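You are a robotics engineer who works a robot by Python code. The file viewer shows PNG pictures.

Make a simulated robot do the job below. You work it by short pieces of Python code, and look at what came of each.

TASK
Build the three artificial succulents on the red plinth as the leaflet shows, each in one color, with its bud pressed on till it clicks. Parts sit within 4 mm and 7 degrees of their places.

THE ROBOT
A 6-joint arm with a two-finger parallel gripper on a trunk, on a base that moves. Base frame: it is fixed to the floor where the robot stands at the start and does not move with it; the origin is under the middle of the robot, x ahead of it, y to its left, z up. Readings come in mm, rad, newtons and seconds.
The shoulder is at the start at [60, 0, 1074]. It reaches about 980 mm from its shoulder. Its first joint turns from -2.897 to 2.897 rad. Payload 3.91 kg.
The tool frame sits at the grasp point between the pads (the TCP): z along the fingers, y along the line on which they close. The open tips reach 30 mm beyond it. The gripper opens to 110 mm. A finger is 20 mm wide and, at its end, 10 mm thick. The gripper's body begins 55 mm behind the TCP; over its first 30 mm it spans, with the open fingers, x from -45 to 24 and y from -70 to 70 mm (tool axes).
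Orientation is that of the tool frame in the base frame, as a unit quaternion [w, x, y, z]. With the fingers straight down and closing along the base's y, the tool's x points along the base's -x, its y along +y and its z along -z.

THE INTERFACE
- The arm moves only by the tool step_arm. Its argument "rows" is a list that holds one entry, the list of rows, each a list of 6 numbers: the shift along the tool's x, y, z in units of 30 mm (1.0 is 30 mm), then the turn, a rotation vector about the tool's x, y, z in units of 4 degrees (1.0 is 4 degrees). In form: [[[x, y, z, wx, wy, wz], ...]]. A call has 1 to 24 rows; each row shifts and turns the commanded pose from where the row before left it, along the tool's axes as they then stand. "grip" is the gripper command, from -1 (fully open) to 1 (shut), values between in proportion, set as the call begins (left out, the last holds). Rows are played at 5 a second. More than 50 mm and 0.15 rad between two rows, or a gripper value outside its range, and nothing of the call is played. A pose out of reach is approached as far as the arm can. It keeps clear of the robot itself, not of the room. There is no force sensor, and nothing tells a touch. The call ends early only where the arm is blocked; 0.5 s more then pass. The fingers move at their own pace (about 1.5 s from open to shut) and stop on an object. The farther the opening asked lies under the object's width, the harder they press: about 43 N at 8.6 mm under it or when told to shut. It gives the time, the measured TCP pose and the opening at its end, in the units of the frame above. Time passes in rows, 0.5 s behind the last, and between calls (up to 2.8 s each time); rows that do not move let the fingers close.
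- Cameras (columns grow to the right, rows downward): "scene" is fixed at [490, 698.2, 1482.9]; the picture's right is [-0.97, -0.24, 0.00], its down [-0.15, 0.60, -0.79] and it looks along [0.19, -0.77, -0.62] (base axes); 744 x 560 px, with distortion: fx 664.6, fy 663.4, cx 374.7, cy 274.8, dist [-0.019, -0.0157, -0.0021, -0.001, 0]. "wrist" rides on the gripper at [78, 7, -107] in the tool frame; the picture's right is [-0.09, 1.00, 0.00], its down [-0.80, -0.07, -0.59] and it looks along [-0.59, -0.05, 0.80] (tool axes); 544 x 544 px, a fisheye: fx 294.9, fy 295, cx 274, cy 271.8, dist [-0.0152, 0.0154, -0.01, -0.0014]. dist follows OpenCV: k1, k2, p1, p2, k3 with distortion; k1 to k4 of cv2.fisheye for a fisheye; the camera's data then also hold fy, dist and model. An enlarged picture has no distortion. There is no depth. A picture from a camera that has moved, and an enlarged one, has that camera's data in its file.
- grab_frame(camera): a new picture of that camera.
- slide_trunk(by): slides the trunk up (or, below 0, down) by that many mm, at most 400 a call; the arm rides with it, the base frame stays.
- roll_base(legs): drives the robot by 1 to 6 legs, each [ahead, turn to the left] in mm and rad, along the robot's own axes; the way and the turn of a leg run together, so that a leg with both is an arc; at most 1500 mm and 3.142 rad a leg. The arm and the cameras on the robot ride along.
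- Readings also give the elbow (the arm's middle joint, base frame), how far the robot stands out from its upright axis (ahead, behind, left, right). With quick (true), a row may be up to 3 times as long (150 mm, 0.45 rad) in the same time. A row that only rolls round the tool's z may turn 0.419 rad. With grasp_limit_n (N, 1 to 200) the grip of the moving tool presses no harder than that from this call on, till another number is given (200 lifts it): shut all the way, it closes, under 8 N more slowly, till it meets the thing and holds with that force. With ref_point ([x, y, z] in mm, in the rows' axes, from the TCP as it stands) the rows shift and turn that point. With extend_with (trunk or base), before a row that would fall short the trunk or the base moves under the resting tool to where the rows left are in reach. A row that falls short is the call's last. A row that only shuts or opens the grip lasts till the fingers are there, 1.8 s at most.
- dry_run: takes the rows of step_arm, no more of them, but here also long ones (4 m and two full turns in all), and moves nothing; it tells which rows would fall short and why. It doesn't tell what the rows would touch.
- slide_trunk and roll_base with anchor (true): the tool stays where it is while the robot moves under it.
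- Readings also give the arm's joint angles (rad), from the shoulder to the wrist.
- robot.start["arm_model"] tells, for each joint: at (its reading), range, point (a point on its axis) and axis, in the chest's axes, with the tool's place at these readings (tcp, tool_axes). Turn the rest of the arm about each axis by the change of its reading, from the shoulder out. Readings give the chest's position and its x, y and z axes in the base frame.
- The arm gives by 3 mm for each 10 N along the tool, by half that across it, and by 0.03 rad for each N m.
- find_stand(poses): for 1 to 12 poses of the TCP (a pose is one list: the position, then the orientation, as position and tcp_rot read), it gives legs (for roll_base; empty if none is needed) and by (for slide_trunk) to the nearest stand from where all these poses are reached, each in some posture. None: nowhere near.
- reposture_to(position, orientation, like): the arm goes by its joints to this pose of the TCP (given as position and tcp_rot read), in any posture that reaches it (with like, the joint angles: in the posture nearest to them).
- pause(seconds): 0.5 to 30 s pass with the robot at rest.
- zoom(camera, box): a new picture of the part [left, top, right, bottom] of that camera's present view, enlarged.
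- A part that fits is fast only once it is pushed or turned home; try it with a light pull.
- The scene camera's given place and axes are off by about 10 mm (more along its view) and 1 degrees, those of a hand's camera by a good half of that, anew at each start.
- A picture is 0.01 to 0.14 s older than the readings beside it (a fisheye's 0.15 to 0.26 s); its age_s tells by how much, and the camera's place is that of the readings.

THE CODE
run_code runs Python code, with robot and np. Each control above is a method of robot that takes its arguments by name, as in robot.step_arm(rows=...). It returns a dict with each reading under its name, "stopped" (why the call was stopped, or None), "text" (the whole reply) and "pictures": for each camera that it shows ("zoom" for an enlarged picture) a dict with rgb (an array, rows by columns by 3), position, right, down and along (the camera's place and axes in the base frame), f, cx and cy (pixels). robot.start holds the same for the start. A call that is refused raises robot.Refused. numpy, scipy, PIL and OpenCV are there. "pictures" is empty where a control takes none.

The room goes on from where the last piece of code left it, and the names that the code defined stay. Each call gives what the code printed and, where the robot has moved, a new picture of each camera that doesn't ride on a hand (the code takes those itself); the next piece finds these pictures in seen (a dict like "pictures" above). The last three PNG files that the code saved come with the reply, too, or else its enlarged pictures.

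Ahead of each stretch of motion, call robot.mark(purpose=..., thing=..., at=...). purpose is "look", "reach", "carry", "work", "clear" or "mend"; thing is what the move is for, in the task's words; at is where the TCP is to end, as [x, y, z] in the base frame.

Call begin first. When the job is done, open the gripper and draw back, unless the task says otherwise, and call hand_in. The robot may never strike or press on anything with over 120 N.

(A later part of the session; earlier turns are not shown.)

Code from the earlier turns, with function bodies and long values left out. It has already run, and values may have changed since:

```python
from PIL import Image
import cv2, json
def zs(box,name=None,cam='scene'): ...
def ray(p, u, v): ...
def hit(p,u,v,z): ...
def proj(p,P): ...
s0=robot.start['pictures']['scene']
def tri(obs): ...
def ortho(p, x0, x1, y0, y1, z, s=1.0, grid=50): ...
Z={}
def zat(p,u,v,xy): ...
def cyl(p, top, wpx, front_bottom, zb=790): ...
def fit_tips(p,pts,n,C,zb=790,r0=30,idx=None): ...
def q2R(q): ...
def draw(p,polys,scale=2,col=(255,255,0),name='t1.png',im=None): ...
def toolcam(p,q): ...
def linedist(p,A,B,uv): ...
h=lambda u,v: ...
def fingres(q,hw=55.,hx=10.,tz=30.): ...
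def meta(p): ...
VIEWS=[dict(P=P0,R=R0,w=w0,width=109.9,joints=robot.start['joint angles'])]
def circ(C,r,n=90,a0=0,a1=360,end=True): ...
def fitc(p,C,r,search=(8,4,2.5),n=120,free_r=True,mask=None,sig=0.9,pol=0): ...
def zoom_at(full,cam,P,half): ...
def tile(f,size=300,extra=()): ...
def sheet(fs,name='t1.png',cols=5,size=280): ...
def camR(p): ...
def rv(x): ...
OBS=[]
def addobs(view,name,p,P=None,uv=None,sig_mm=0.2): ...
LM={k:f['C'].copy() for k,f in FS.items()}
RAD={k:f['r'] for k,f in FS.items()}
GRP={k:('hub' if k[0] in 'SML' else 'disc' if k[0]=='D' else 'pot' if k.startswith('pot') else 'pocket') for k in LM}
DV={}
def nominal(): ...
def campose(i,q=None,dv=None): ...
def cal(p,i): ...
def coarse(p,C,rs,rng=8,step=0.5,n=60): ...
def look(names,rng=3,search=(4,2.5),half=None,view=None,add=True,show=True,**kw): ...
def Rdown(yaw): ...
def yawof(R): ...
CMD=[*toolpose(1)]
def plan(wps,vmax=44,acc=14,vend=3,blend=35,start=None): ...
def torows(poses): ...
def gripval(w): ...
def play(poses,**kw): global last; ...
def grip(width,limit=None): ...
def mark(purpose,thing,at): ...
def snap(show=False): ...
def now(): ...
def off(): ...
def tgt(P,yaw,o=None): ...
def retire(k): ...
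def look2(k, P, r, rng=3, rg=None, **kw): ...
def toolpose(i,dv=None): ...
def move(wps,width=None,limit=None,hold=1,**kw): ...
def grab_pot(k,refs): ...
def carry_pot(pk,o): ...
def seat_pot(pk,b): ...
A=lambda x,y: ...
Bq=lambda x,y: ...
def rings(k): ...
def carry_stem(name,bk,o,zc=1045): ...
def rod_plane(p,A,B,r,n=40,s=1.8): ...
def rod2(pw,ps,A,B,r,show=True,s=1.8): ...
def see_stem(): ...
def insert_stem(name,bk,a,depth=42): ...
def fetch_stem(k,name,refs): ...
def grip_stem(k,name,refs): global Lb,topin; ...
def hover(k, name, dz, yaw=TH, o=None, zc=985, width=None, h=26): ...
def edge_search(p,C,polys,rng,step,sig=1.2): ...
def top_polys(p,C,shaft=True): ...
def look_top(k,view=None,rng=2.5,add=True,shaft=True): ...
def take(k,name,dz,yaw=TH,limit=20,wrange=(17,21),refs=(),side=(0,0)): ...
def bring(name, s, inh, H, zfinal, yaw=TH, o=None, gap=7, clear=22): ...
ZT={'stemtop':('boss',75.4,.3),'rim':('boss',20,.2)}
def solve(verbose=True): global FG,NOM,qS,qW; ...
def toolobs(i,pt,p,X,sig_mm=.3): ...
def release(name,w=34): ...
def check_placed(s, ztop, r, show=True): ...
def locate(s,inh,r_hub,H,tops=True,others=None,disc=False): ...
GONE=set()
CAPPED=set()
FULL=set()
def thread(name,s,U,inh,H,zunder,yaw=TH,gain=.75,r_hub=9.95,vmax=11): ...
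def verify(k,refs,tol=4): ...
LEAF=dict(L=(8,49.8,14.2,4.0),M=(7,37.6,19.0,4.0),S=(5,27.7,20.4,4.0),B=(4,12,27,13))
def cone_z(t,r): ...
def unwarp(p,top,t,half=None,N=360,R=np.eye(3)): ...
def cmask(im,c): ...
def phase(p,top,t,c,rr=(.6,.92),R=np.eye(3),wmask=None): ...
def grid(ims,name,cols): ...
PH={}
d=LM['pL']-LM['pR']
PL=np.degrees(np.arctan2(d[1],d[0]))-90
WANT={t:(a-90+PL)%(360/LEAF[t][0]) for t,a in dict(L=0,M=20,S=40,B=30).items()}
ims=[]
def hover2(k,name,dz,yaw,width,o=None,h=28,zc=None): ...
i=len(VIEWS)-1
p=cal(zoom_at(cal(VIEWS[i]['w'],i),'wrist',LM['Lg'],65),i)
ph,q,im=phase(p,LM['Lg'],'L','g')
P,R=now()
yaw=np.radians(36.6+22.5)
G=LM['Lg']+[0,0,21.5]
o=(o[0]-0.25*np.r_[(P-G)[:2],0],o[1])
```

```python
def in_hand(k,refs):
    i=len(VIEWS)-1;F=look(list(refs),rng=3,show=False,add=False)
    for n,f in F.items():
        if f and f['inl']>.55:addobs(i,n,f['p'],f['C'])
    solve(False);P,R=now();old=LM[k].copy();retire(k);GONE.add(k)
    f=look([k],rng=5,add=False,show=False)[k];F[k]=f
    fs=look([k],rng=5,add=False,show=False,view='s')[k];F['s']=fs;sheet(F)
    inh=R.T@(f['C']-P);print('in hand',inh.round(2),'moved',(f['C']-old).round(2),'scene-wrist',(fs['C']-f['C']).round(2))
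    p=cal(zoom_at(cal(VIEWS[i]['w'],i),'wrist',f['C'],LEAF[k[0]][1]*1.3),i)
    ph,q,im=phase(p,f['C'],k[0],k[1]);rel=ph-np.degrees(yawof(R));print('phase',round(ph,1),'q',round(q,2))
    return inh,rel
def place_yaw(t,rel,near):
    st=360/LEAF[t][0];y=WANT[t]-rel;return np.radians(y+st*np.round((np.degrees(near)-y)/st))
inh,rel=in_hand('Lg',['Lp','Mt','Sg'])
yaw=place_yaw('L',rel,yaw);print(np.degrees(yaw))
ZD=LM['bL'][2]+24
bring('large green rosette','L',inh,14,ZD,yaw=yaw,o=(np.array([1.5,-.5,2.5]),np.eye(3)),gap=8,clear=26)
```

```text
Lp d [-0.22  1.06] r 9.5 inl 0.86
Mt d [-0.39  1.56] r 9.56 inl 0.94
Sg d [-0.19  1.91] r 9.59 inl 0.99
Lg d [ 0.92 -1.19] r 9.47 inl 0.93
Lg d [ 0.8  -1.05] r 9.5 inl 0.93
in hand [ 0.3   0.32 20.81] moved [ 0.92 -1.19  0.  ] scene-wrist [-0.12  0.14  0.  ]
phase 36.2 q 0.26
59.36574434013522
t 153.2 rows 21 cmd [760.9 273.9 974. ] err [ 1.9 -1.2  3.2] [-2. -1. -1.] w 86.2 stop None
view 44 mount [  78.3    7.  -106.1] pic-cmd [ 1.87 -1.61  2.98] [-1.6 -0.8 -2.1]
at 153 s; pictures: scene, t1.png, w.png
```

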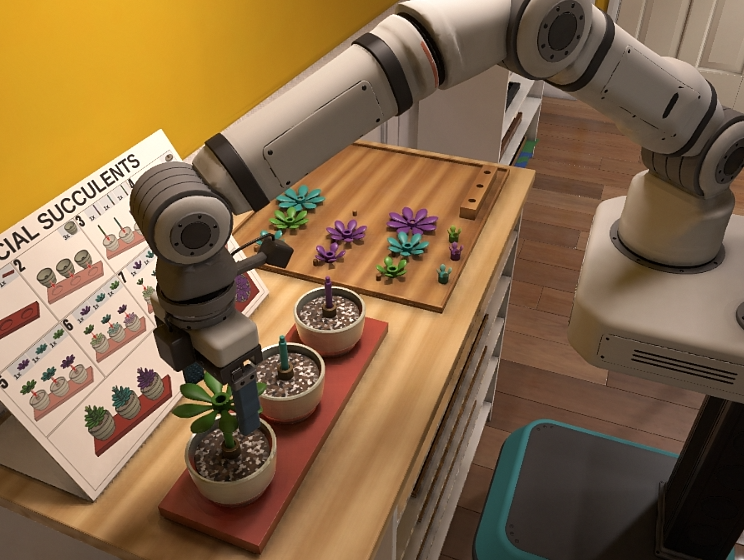

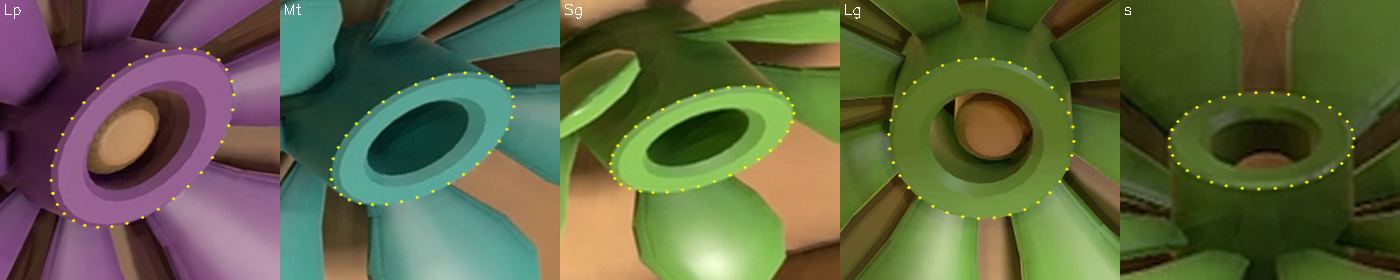

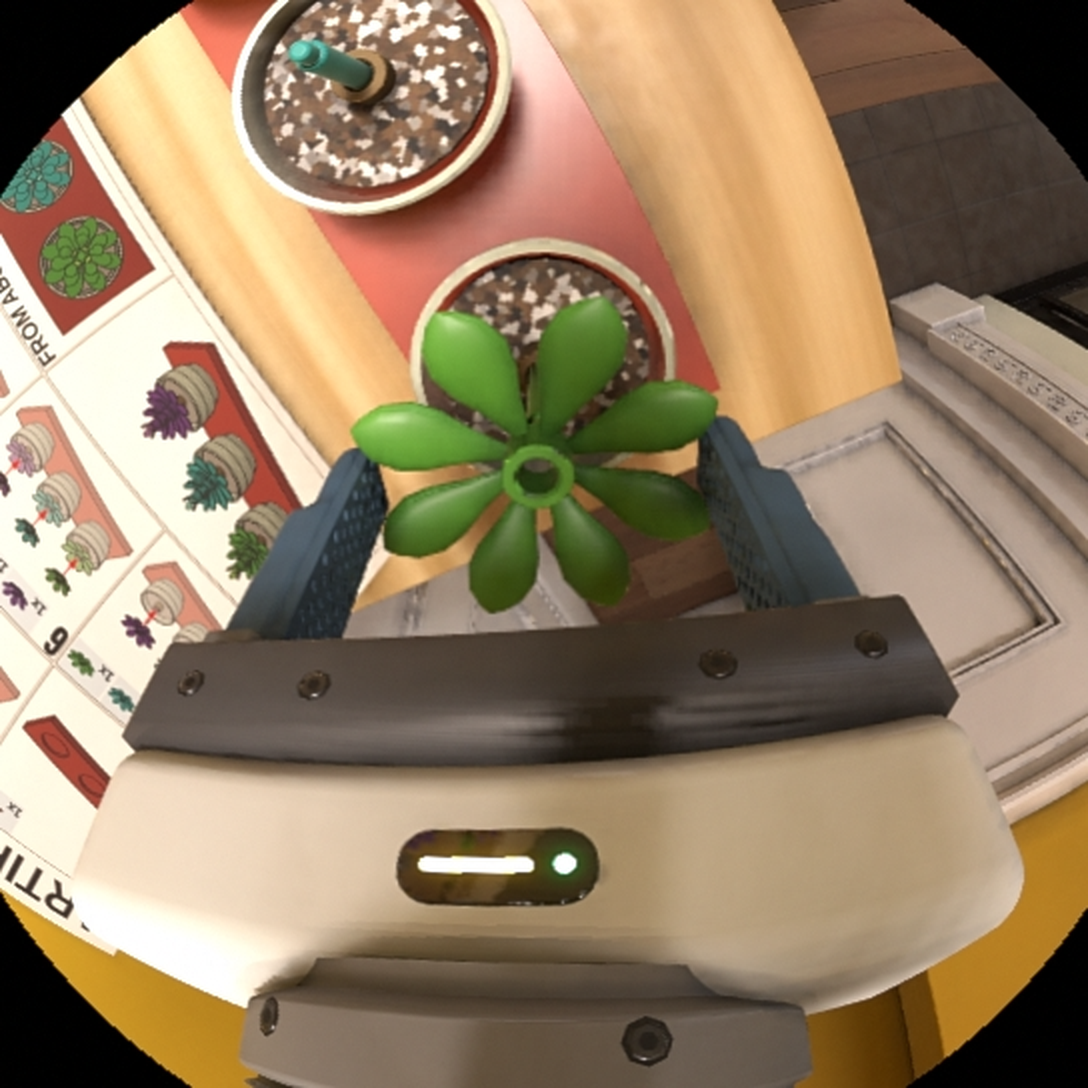

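```python
def visible(i,X,m=8):
    pf=cal(VIEWS[i]['w'],i);u,v=proj(pf,X)[0];P,R=toolpose(i);t=R.T@(np.array(X)-P)
    c=(t-[77,9,-108]);return m<u<544-m and m<v<318-(u-75)*.055-m and np.hypot(u-274,v-272)<325-m
def locate2(s,inh,t,c,r_hub=9.47,H=14,scene=True):
    i=len(VIEWS)-1;F={};P,R=now();az=np.degrees(np.arctan2(R[1,0],R[0,0]))
    for x in 'LMR':
        if x!=s and visible(i,LM['r'+x],15) and x not in LEAFY:
            F.update(look(['r'+x],rng=2.5,show=False,free_r=False))
        if x!=s and visible(i,LM['t'+x]) and x not in CAPPED: F['t'+x]=look_top('t'+x,shaft=x not in FULL)
    if s not in LEAFY:
        f=look(['r'+s],rng=2.5,show=False,free_r=False,add=False,mask=lambda a,E:np.abs((a-az+180)%360-180)<62)['r'+s];F['r'+s]=f
        if f and f['inl']>.2: addobs(i,'r'+s,f['p'],f['C'],.25)
    for k in HUBS:
        if k!='h'+s and visible(i,LM[k]) : F.update(look([k],rng=2.5,show=False,free_r=False))
    for k in ('Sg','Sp','St','Mt','Mp'):
        if k not in GONE and visible(i,LM[k]) and np.linalg.norm(LM[k]-P)<330:F.update(look([k],rng=3,show=False))
    solve(False);P,R=now();k='held%d'%i;LM[k]=P+R@inh;RAD[k]=r_hub;rg=[(r_hub,0),(5.3,-1.2),(6.5,0)]
    p=cal(zoom_at(cal(VIEWS[i]['w'],i),'wrist',LM[k],14),i)
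    f=fitc(p,coarse(p,LM[k],rg,3,.15),r_hub,search=(3,2));F['held']=f
    now_in=R.T@(f['C']-P);print('in hand now',now_in.round(2),'change',(now_in-inh).round(2),'r',round(f['r'],2))
    X=f['C'].copy()
    if scene:
        ps=cal(zoom_at(cal(s0,'s'),'scene',X,14),'s');fs=fitc(ps,coarse(ps,X,rg,3,.15),r_hub,search=(3,2),free_r=False);F['sheld']=fs
        if fs: print('scene says',(fs['C']-X).round(2),'inl',round(fs['inl'],2))
        if fs and fs['inl']>.45:
            # weighted meeting of the two rays and the height known from the grasp
            A=np.zeros((3,3));B=np.zeros(3)
            for q,Y,sg in((p,f['C'],.35),(ps,fs['C'],.25)):
                d=Y-q['position'];d/=np.linalg.norm(d);Q=(np.eye(3)-np.outer(d,d))/sg**2;A+=Q;B+=Q@Y
            A[2,2]+=1/.7**2;B[2]+=X[2]/.7**2;Xn=np.linalg.solve(A,B);print('fused shift',(Xn-X).round(2));X=Xn
    U=X+R@[0,0,H]
    pw=cal(zoom_at(cal(VIEWS[i]['w'],i),'wrist',X,LEAF[t][1]*1.3),i);ph,q,im=phase(pw,f['C'],t,c);st=360/LEAF[t][0];dph=(WANT[t]-ph+st/2)%st-st/2
    Image.fromarray(cv2.resize(im,None,fx=1.5,fy=1.5)).save('t2.png')
    print('underside - stem top',(U-LM['t'+s]).round(2),'tilt',(R[:2,2]*1e3).round(1),'off',off()[0].round(2),'dv',DV.get(i,np.zeros(6))[:3].round(2),'turn needed',round(dph,1),'q',round(q,2))
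    sheet(F,cols=4,size=280);return U,now_in,dph
LEAFY=set();HUBS=[]
U,inh2,dph=locate2('L',inh,'L','g')
```

```text
rM d [ 0.01 -0.53] r 46.0 inl 1.0
tM 44 d [ 0.2 -0.7] score 1.24
rL d [ 0.05 -0.44] r 46.0 inl 0.32
in hand now [ 0.33  0.23 20.81] change [ 0.03 -0.09  0.  ] r 9.43
scene says [-0.22  0.42  0.  ] inl 0.93
fused shift [-0.01  0.15 -0.26]
underside - stem top [ 0.32 -0.71  8.26] tilt [ 1.  -1.4] off [ 1.86 -1.31  2.83] dv [-0.01  0.29 -0.15] turn needed 0.2 q 0.27
at 153 s; pictures: t2.png, t1.png
```

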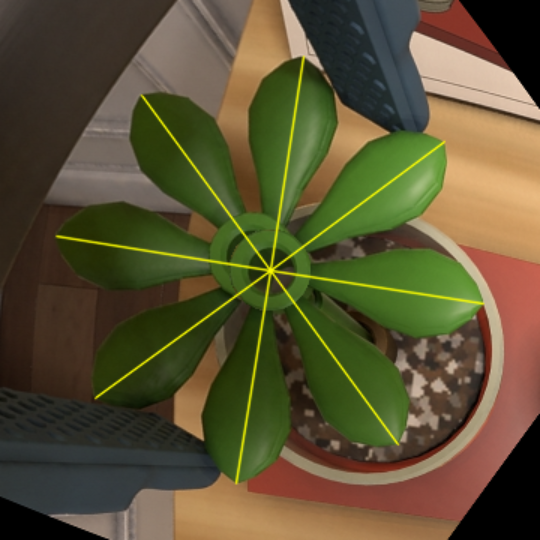

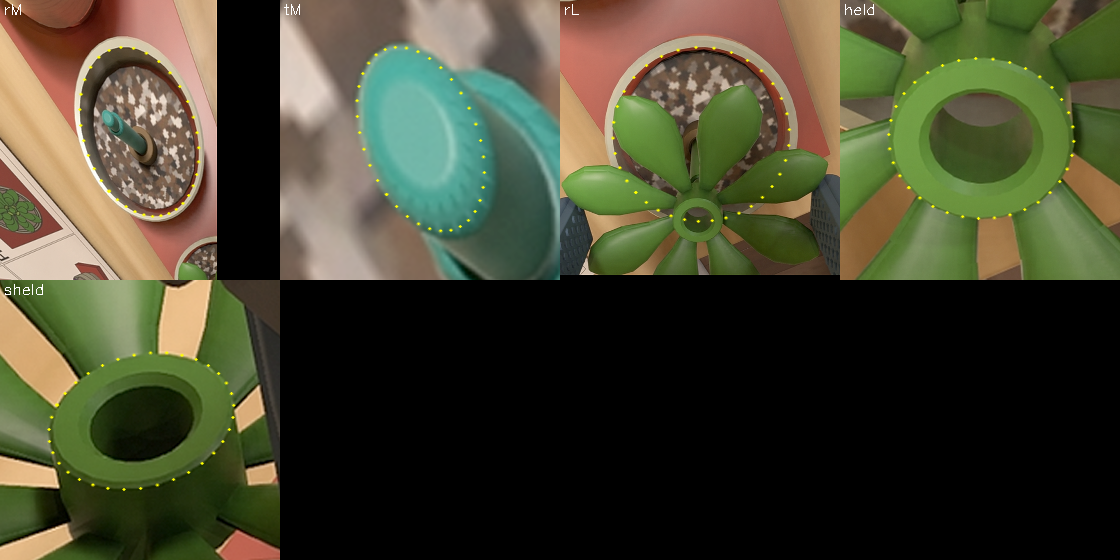

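```python
def hub_in_hand(inh,r_hub=9.47):
    i=len(VIEWS)-1;P,R=now();X=P+R@inh;p=cal(zoom_at(cal(VIEWS[i]['w'],i),'wrist',X,16),i)
    f=fitc(p,coarse(p,X,[(r_hub,0),(6.5,0)],4,.2),r_hub,search=(3,2),free_r=False);return R.T@(f['C']-P)-inh,f
def thread2(name,s,U,inh,zunder,yaw,gain=.8,staged=True,r_hub=9.47):
    P,R=now();o=off();d=(LM['t'+s]-U)[:2]*gain
    # keep the hub, not the TCP, on its line when the hand turns
    d=d+(R@inh-Rdown(yaw)@inh)[:2]*0
    T=np.array([P[0]+d[0],P[1]+d[1],P[2]-(U[2]-LM['t'+s][2])]);Tf=np.array([T[0],T[1],P[2]-(U[2]-zunder)])
    mark('carry',name,Tf)
    a=plan([tgt(T+[0,0,2],yaw,o)+(1.5,),tgt(T-[0,0,14],yaw,o)],vmax=6,acc=4,vend=5)
    b=plan([tgt(Tf,yaw,o)],vmax=9,acc=6,vend=2,start=a[-1])
    if staged:
        play(a);snap();e,f=hub_in_hand(inh);print('slip at shoulder',e.round(2),'off',off()[0].round(2))
        if np.linalg.norm(e)>1.0 or off()[0][2]-o[0][2]>3.2: sheet({'held':f},size=700);raise RuntimeError('caught')
        play(b+[b[-1]])
    else: play(a+b+[b[-1]])
    snap();i=len(VIEWS)-1;e,f=hub_in_hand(inh);P,R=now()
    print('slip',e.round(2),'tool - target',(P-Tf).round(2),'off',off()[0].round(2))
    p=cal(zoom_at(cal(VIEWS[i]['w'],i),'wrist',P+R@inh,55),i);ps=cal(zoom_at(cal(s0,'s'),'scene',P+R@inh,45),'s')
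    Image.fromarray(np.hstack([draw(q,[circ(P+R@inh,r_hub)],name=None,scale=1.4)[:761] for q in(p,ps)])).save('t1.png')
yaw=yawof(now()[1])+np.radians(dph)
thread2('large green rosette','L',U,inh2,LM['bL'][2]+24-.5,yaw)
```

```text
t 154.6 rows 5 cmd [760.7 274.4 951.8] err [1.4 0.3 2.7] [-3. -2. -4.] w 86.2 stop None
view 45 mount [  77.7    7.5 -106.4] pic-cmd [1.35 0.28 2.71] [-2.5 -1.7 -4.7]
slip at shoulder [-0.03 -0.   -0.  ] off [1.35 0.28 2.71]
t 156.0 rows 7 cmd [760.7 274.4 913.9] err [ 1.5 -1.   3.3] [-3. -2. -4.] w 86.2 stop None
view 46 mount [  77.2    7.6 -106.8] pic-cmd [ 1.58 -0.81  3.52] [-2.4 -2.3 -4.4]
slip [-0.05  0.   -0.  ] tool - target [-0.28  0.5   0.69] off [ 1.58 -0.81  3.52]
at 156 s; pictures: scene, t1.png
```

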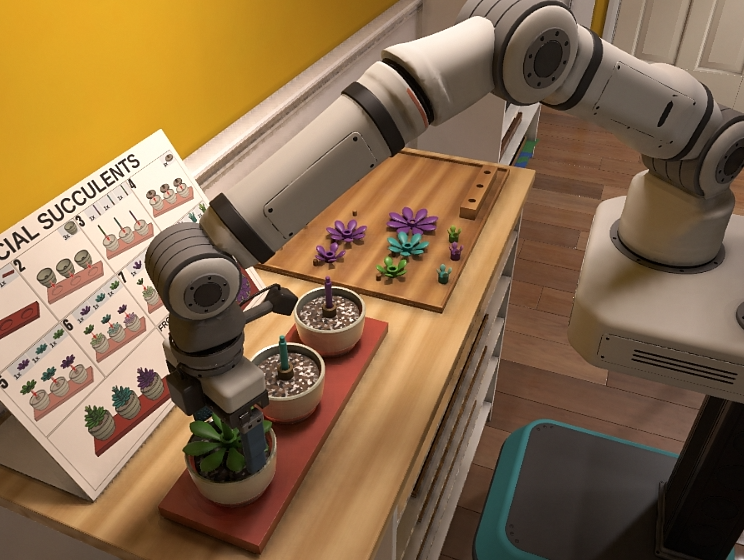

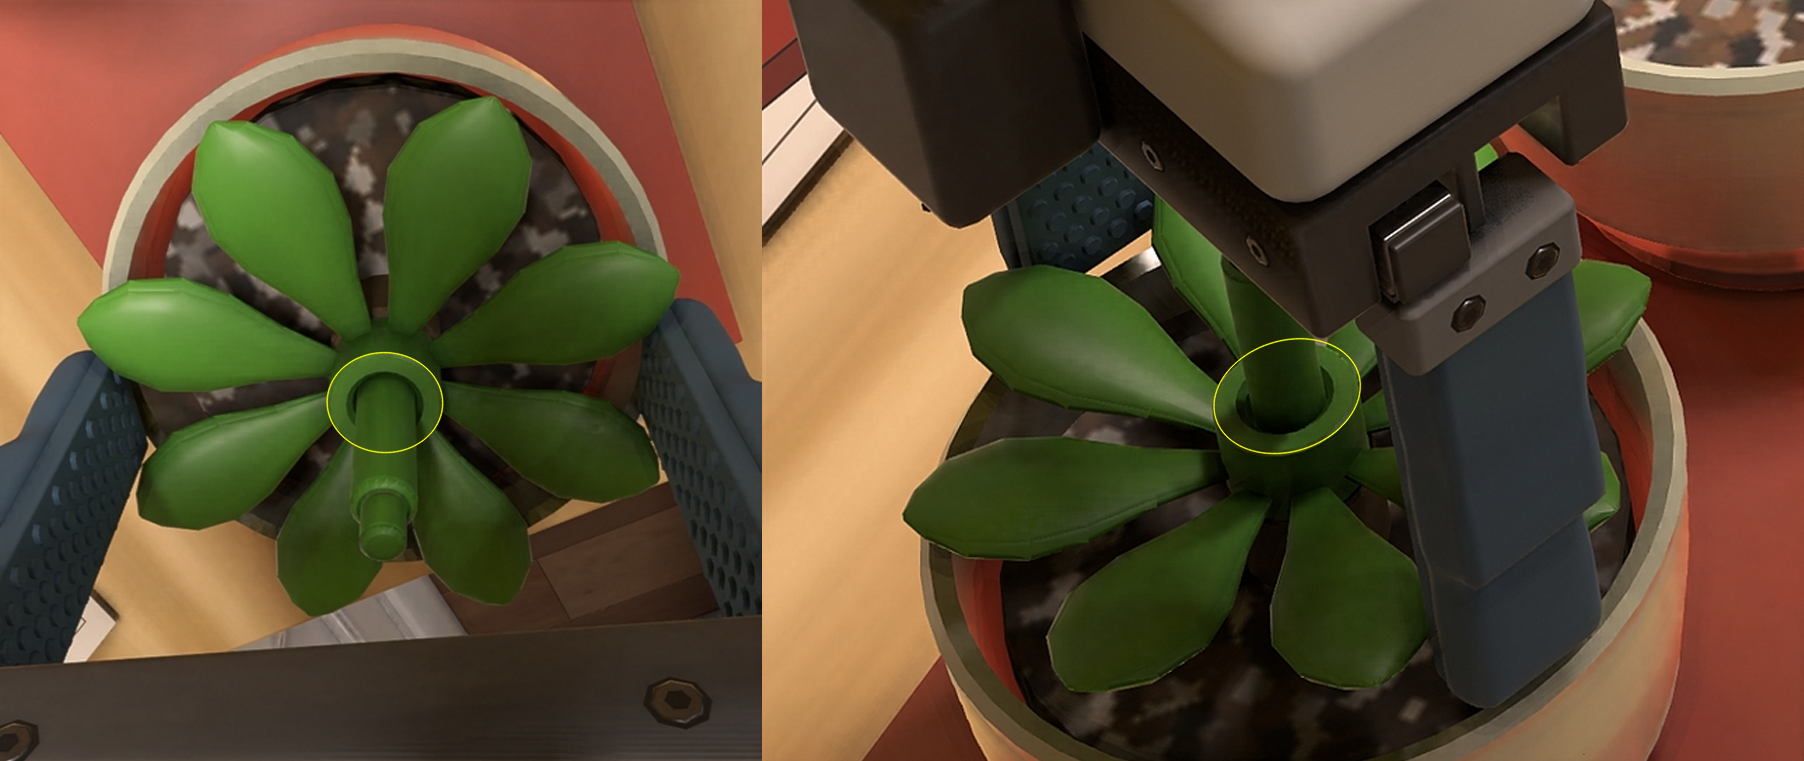

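```python
zf=LM['Lt'][2]-14
ims=[ortho(cal(VIEWS[i]['w'],i),820,1000,-420,-160,zf+dz,2.6,20) for i,dz in((38,0),(38,8))]
ims+=[ortho(cal(s0,'s'),820,1000,-420,-160,zf+dz,2.6,20) for dz in(0,8)]
grid(ims,'t1.png',2)
for k,zn,uv in(('St','a',(67,431)),('Mg','a',(186,306)),('Sp','b',(63,454)),('Sg','c',(82,482))):
    X=hit(cal(Z[zn],'s'),*uv,zf+10);print(k,(X-LM[k])[:2].round(1))
```

```text
St [19.8 18.1]
Mg [19.6 18.8]
Sp [20.  17.5]
Sg [19.8 16.7]
at 156 s; pictures: t1.png
```

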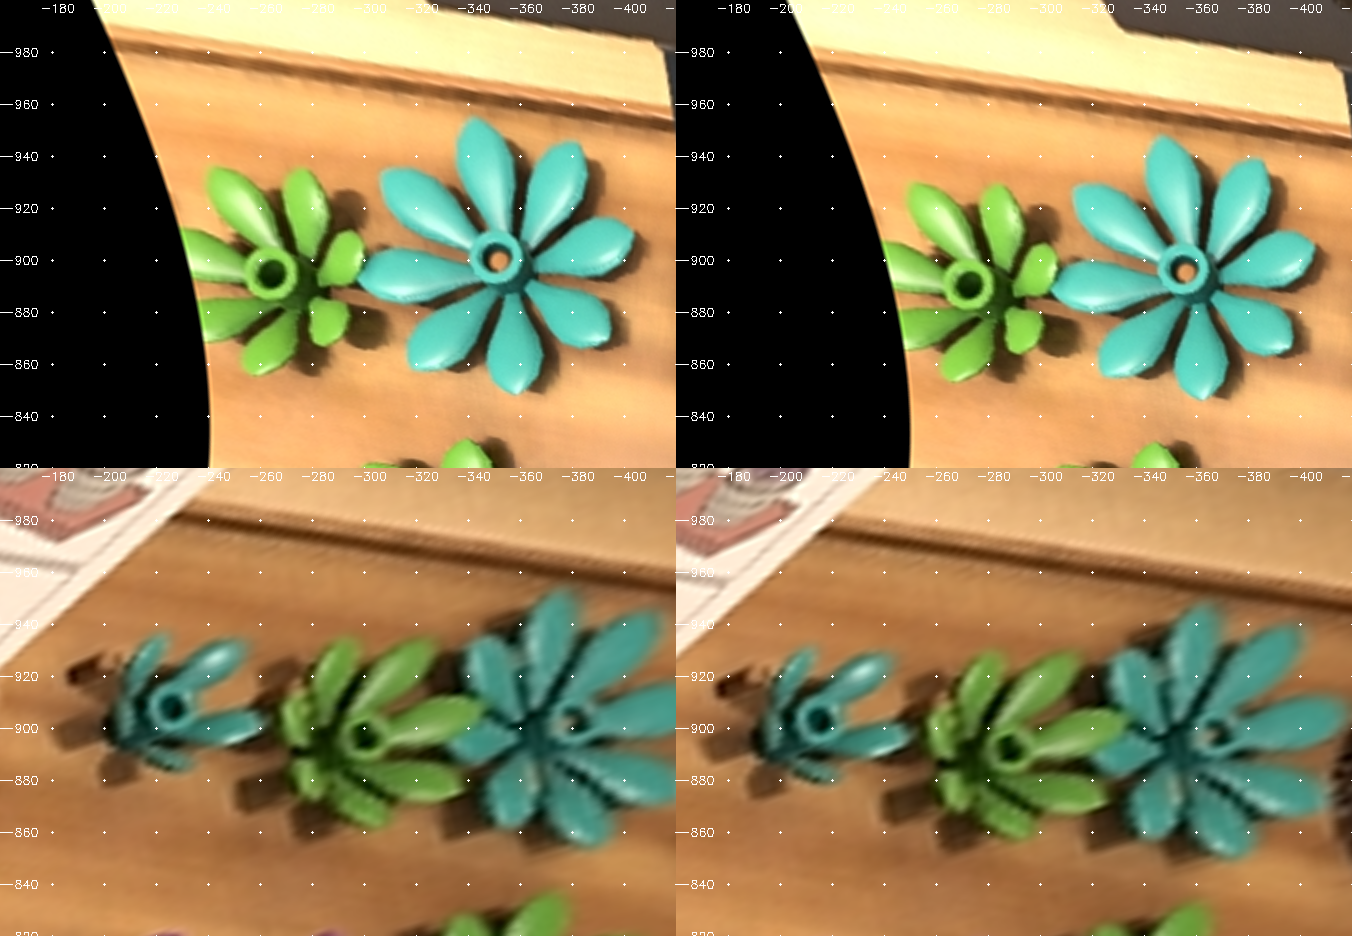

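```python
OUT=dict(L=[(9,2.5),(11,3.2),(23.8,7.8),(35.5,9.9),(43.4,8.2),(48.1,4.3),(49.8,0)],M=[(9,2.5),(11,3),(19,7),(27,8.8),(33,7.2),(36.5,3.7),(37.6,0)],S=[(9,2.3),(10.5,2.7),(15.5,5.7),(21,7.2),(25,5.9),(27,3),(27.7,0)])
def leaves(t,C,ph):
    n=LEAF[t][0];o=np.array(OUT[t],float);o=np.vstack([o,(o*[1,-1])[-2::-1]]);r=[]
    for k in range(n):
        a=np.radians(ph+k*360/n);r.append(o@np.array([[np.cos(a),np.sin(a)],[-np.sin(a),np.cos(a)]])+C[:2])
    return r
def pdist(A,B):
    A32=A.astype(np.float32);B32=B.astype(np.float32)
    dens=lambda P:np.vstack([np.linspace(P[i],P[(i+1)%len(P)],6) for i in range(len(P))])
    return -max(max(cv2.pointPolygonTest(B32,tuple(map(float,q)),True) for q in dens(A)),max(cv2.pointPolygonTest(A32,tuple(map(float,q)),True) for q in dens(B)))
def clearance(As,Bs): return min(pdist(a,b) for a in As for b in Bs if np.linalg.norm(a.mean(0)-b.mean(0))<70)
for L,M in(('Lt','Mg'),('Lp','Mt')):
    print(L,[(d,round(clearance(leaves('L',LM[L],PH[L]+d),leaves('M',LM[M],PH[M])),1)) for d in range(-24,26,3)])
for M,S in(('Mg','St'),('Mt','Sg'),('Mp','Sp')):print(M,S,round(clearance(leaves('M',LM[M],PH[M]),leaves('S',LM[S],PH[S])),1))
im=np.full((900,800,3),230,np.uint8);px=lambda P:np.round(np.c_[(-130-P[:,1])*2.7,(970-P[:,0])*2.5]).astype(np.int32)
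px=lambda P:np.round(np.c_[(-130-P[:,1])*2.5,(970-P[:,0])*2.5]).astype(np.int32)
for k in ('Lt','Lp','Mg','Mt','Mp','Sg','St','Sp'):
    for q in leaves(k[0],LM[k],PH[k]):cv2.polylines(im,[px(q)],True,dict(g=(60,150,0),t=(0,140,150),p=(140,0,150))[k[1]],1,cv2.LINE_AA)
    if k[0]!='L':cv2.circle(im,tuple(px((LM[k][:2]+[19.8,17.7])[None])[0].tolist()),11,(120,60,0),-1)
Image.fromarray(im).save('t1.png')
```

```text
Lt [(-24, -0.4), (-21, -2.0), (-18, -3.7), (-15, -5.2), (-12, -6.1), (-9, -6.9), (-6, -6.1), (-3, -5.3), (0, -3.8), (3, -2.2), (6, -0.5), (9, 1.1), (12, 2.7), (15, 3.2), (18, 1.1), (21, -0.4), (24, -2.0)]
Lp [(-24, -0.0), (-21, 1.7), (-18, 1.4), (-15, 0.2), (-12, -0.6), (-9, -1.2), (-6, -1.4), (-3, -0.7), (0, 0.1), (3, -0.6), (6, -1.5), (9, -2.3), (12, -2.4), (15, -1.8), (18, -1.0), (21, -0.0), (24, 1.7)]
Mg St 10.0
Mt Sg 12.2
Mp Sp 13.0
at 156 s; pictures: t1.png
```

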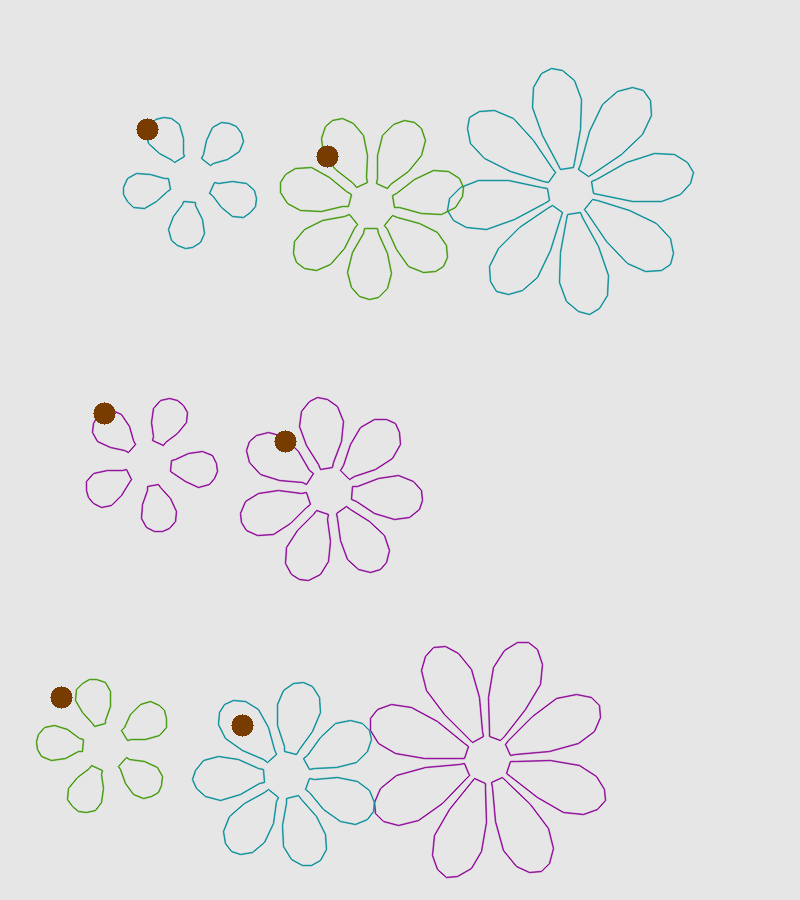

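```python
release('large green rosette',w=96)
def hover3(k,name,dz,yaw,width=None,o=None,h=28,zc=978):
    G=LM[k]+[0,0,dz];o=o or (np.array([1.,-.5,2.]),np.eye(3));mark('reach',name,G)
    y0=yawof(CMD[1]);P=CMD[0].copy();fr=(P[1]+70)/(P[1]-G[1])
    move([([P[0],P[1],zc],y0,16),([P[0]+(G[0]-P[0])*fr*.8,-70,zc],y0+(yaw-y0)*fr,60),tgt(G+[0,0,h+45],yaw,o)+(35,),tgt(G+[0,0,h],yaw,o)],width=width)
    snap(True)
def check_ros(s,t,c,level):
    ztop=LM['bL'][2]+24+14*level;k='h'+s
    if any(o[1]=='t'+s for o in OBS):retire('t'+s)
    F={'t':look_top('t'+s,'s',shaft=level<3)};LM['t'+s]=F['t']['C']+[0,0,1.05]
    w=(ztop-LM['r'+s][2]+20)/(LM['t'+s][2]-LM['r'+s][2]+20);C=LM['r'+s]*(1-w)+LM['t'+s]*w;C[2]=ztop
    p=cal(zoom_at(cal(s0,'s'),'scene',C,20),'s');X=coarse(p,C,[(9.47,0),(6.5,0)],4,.2);f=fitc(p,X,9.47,search=(3,2),free_r=False);F['hub']=f
    uv=proj(p,f['C'])[0];z=zat(p,uv[0],uv[1],C)
    if k in LM and any(o[1]==k for o in OBS):retire(k)
    LM[k]=f['C'].copy();RAD[k]=9.47;GRP[k]='level%d'%level;ZT[GRP[k]]=('boss',24+14*level,.3);addobs('s',k,p,f['C'])
    if k not in HUBS:HUBS.append(k)
    p=cal(zoom_at(cal(s0,'s'),'scene',C,LEAF[t][1]*1.1),'s');ph,q,im=phase(p,f['C'],t,c)
    st=360/LEAF[t][0];print('placed',s,t,'top z',round(z,1),'expected',round(ztop,1),'off axis',(f['C']-C)[:2].round(1),'stem lean',(LM['t'+s]-LM['r'+s])[:2].round(2),'angle err',round((ph-WANT[t]+st/2)%st-st/2,1),'q',round(q,2))
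    Image.fromarray(np.hstack([tile(F['t'],360),tile(f,360),im])).save('t3.png');LEAFY.add(s)
yaw=np.radians(PH['Lt']+67.5)
hover3('Lt','large teal rosette',21.5,yaw)
verify('Lt',['Mg','Mp','Lp'])
i=len(VIEWS)-1;p=cal(zoom_at(cal(VIEWS[i]['w'],i),'wrist',LM['Lt'],65),i)
ph,q,im=phase(p,LM['Lt'],'L','t');print(ph,q);Image.fromarray(cv2.resize(im,None,fx=2,fy=2)).save('t1.png')
check_ros('L','L','g',1)
```

```text
t 156.6 rows 1 cmd [760.7 274.4 913.9] err [ 1.8 -0.9  2.5] [-2. -4. -4.] w 96.2 stop None
t 161.3 rows 22 cmd [ 892.8 -357.5  866.5] err [ 1.6 -0.5  3.3] [ 3.  2. -2.] w 96.2 stop None
view 47 mount [  77.3    7.3 -104.6] pic-cmd [ 1.78 -0.39  2.36] [ 2.6  0.9 -1.9]
Lt d [ 1.84 -0.23] r 9.46 inl 0.87
Mg d [1.71 0.08] r 9.43 inl 0.7
Mp d [1.13 0.22] r 9.57 inl 0.82
Lp d [1.05 0.07] r 9.5 inl 0.49
rel [ 0.19 -1.07 49.79] off [ 0.48 -0.21  1.86]
8.504675208122459 0.26428028900235484
tL s d [-0.2   0.25] score 1.22
placed L L top z 895.2 expected 895.7 off axis [-0.   0.5] stem lean [-0.11  0.26] angle err -0.0 q 0.26
at 161 s; pictures: scene, w.png, t1.png, t3.png
```

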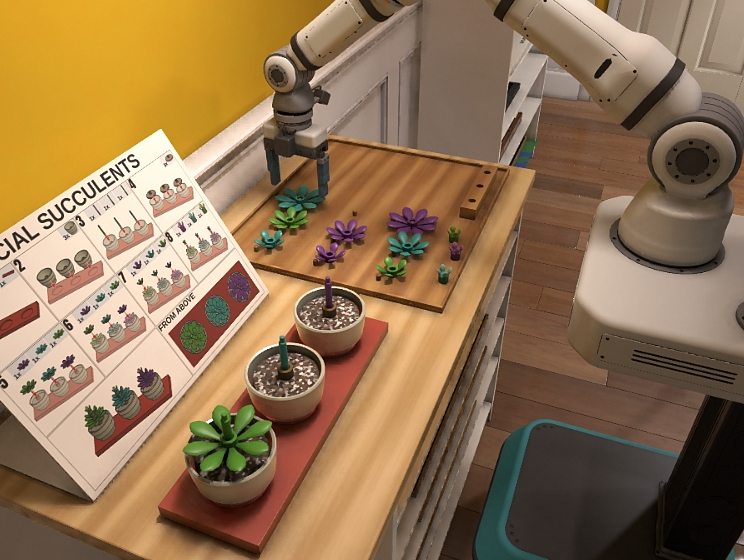

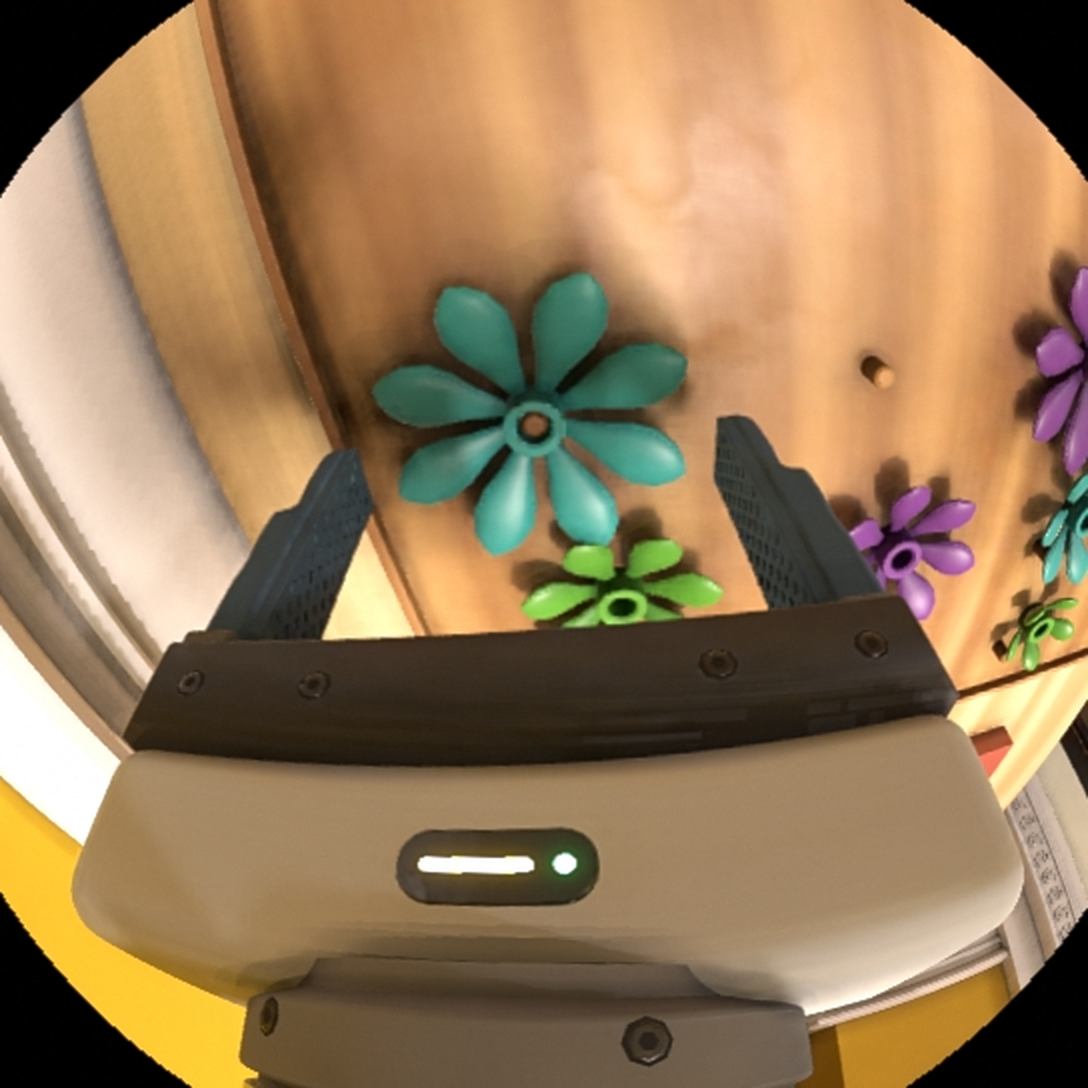

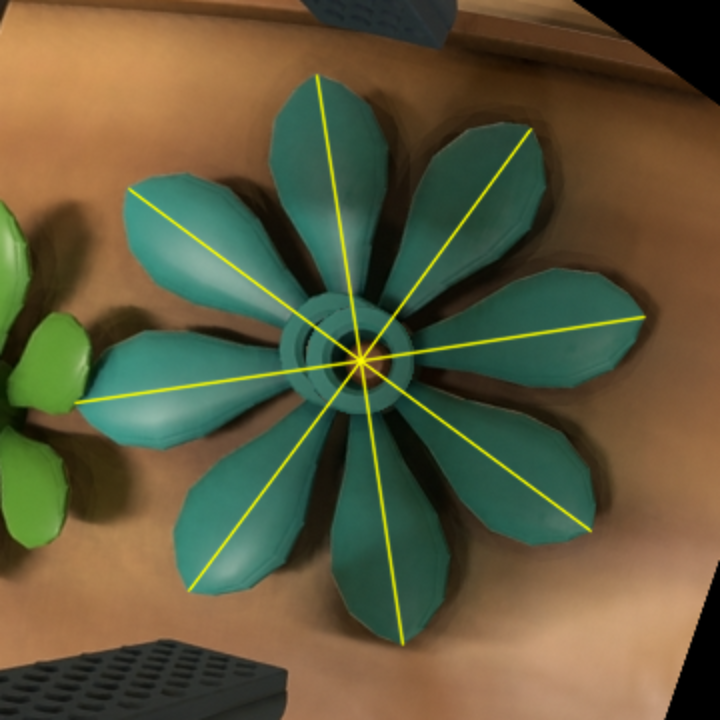

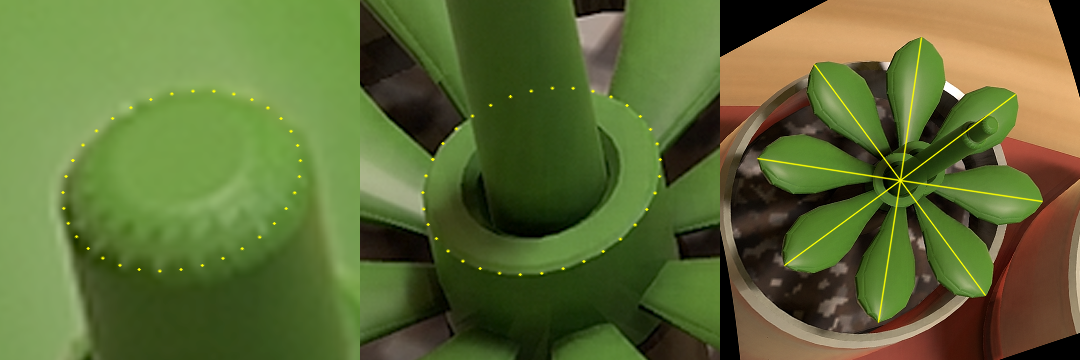

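```python
def grip_ros(k,name,dz,yaw,wr,side=0.,limit=10):
    P,R=now();G=LM[k]+[0,0,dz]+Rdown(yaw)@[0,side,0];mark('reach',name,G)
    o=off();o=(o[0]-0.25*np.r_[(P-G)[:2],0],o[1])
    move([tgt(G+[0,0,(P[2]-G[2])*.7],yaw,o)+(3,),tgt(G,yaw,o)],vmax=12,acc=6,vend=2,hold=0)
    r=grip(0,limit=limit);snap(True)
    if not wr[0]<r['width']<wr[1]: raise RuntimeError('grip width')
yaw=np.radians(8.6+67.5)
grip_ros('Lt','large teal rosette',22,yaw,(83,90))
inh,rel=in_hand('Lt',['Mp'])
```

```text
t 162.7 rows 5 cmd [ 893.5 -357.7  838.7] err [ 2.3 -1.5  2.7] [ 6.  3. -0.] w 96.2 stop None
t 163.9 rows 1 cmd [ 893.5 -357.7  838.7] err [ 2.1 -1.9  2.9] [ 6.  3. -0.] w 85.9 stop None
view 48 mount [  77.1    7.5 -106.7] pic-cmd [ 2.21 -1.65  3.02] [ 5.1  2.1 -0.4]
Mp d [-0.85  1.18] r 9.67 inl 0.77
Lt d [ 1.73 -1.17] r 9.45 inl 0.89
Lt d [ 1.2  -0.98] r 9.52 inl 0.95
in hand [-0.32  0.2  22.52] moved [ 1.73 -1.17  0.  ] scene-wrist [-0.53  0.19  0.  ]
phase 8.6 q 0.22
at 164 s; pictures: scene, w.png, t1.png
```

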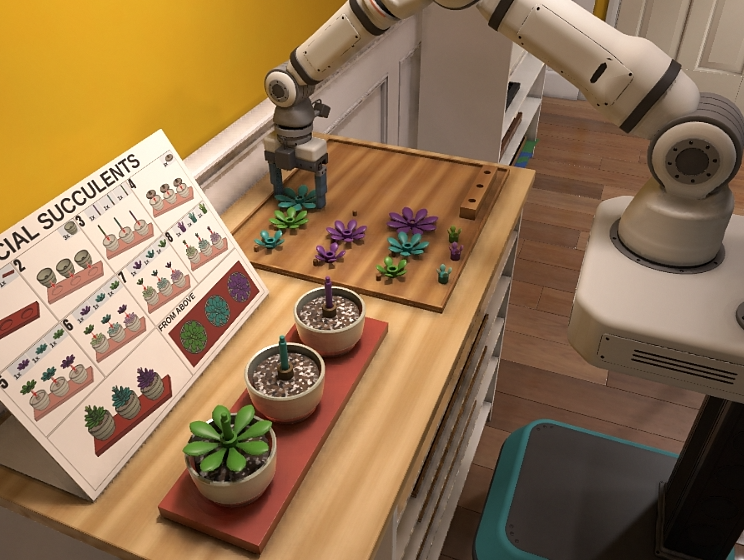

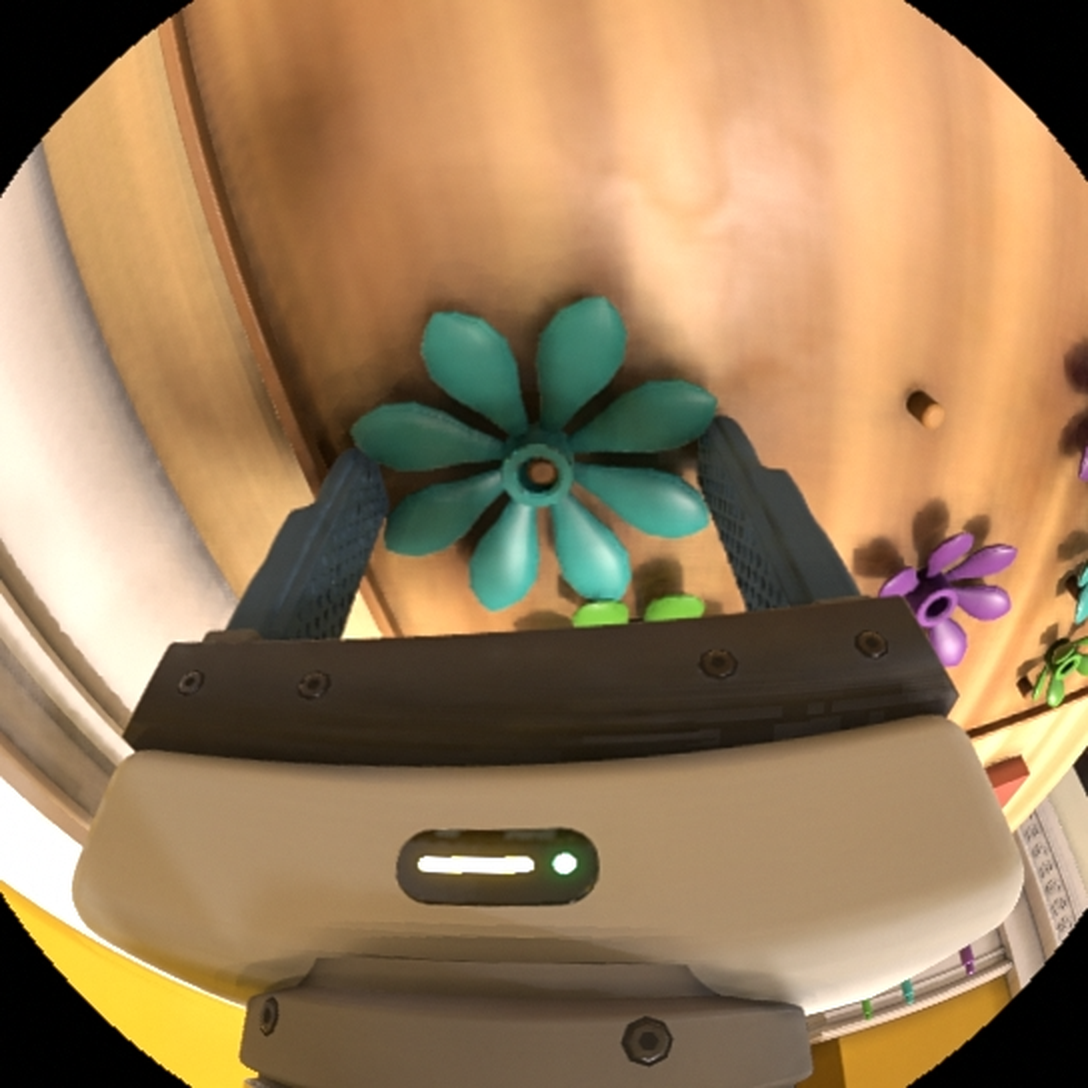

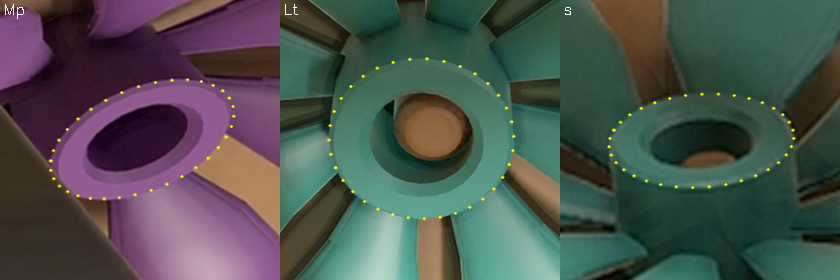

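```python
def bring2(name,s,inh,zunder,yaw,pre=(),o=None,gap=8,clear=26,H=14):
    P,R=now();y0=yawof(R);S=LM['t'+s];o=o or (np.array([1.5,-.8,2.8]),np.eye(3));o0=off()
    base=S-Rdown(yaw)@(inh+[0,0,H]);mark('carry',name,[base[0],base[1],zunder+inh[2]+H]);zc=base[2]+clear
    ps=[];Q=P
    if pre:
        ps=plan([tgt(P+np.array(d),y0+dy,o0)+(2,) for d,dy in pre],vmax=14,acc=7,vend=10);Q=P+np.array(pre[-1][0]);y0+=pre[-1][1]
    mid=Q+(base-Q)*((-110-Q[1])/(base[1]-Q[1]));mid[2]=zc
    ps+=plan([tgt([Q[0],Q[1],P[2]+62],y0,o0)+(26,),tgt(mid,yaw,o)+(70,),tgt([base[0],base[1],zc],yaw,o)+(14,),tgt(base+[0,0,gap],yaw,o)],start=ps[-1] if ps else None,vmax=48,acc=16)
    play(ps+[ps[-1]]);snap(True)
yaw=place_yaw('L',rel,np.radians(104));print(np.degrees(yaw))
bring2('large teal rosette','M',inh,LM['bL'][2]+24,yaw,pre=[([-.8,.3,.6],np.radians(14)),([-.8,0,13],np.radians(14))])
U,inh2,dph=locate2('M',inh,'L','t')
```

```text
103.94986673379734
t 168.4 rows 21 cmd [741.4 144.4 974.9] err [ 2.1 -0.9  1.9] [-2.  1. -5.] w 85.8 stop None
view 49 mount [  77.5    6.1 -106.7] pic-cmd [ 2.78 -0.73  1.98] [-1.1  0.8 -6.2]
rR d [1.63 0.78] r 46.0 inl 0.56
rM d [1.83 0.88] r 46.0 inl 0.35
in hand now [-0.3   0.22 22.52] change [0.02 0.02 0.  ] r 9.45
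scene says [-0.11  0.92  0.  ] inl 0.87
fused shift [ 0.06  0.38 -0.43]
underside - stem top [-0.31 -0.42  6.78] tilt [-1.6 -1.6] off [ 1.38 -1.4   1.86] dv [-1.38 -0.67 -0.12] turn needed 1.2 q 0.15
at 168 s; pictures: scene, w.png, t2.png, t1.png
```

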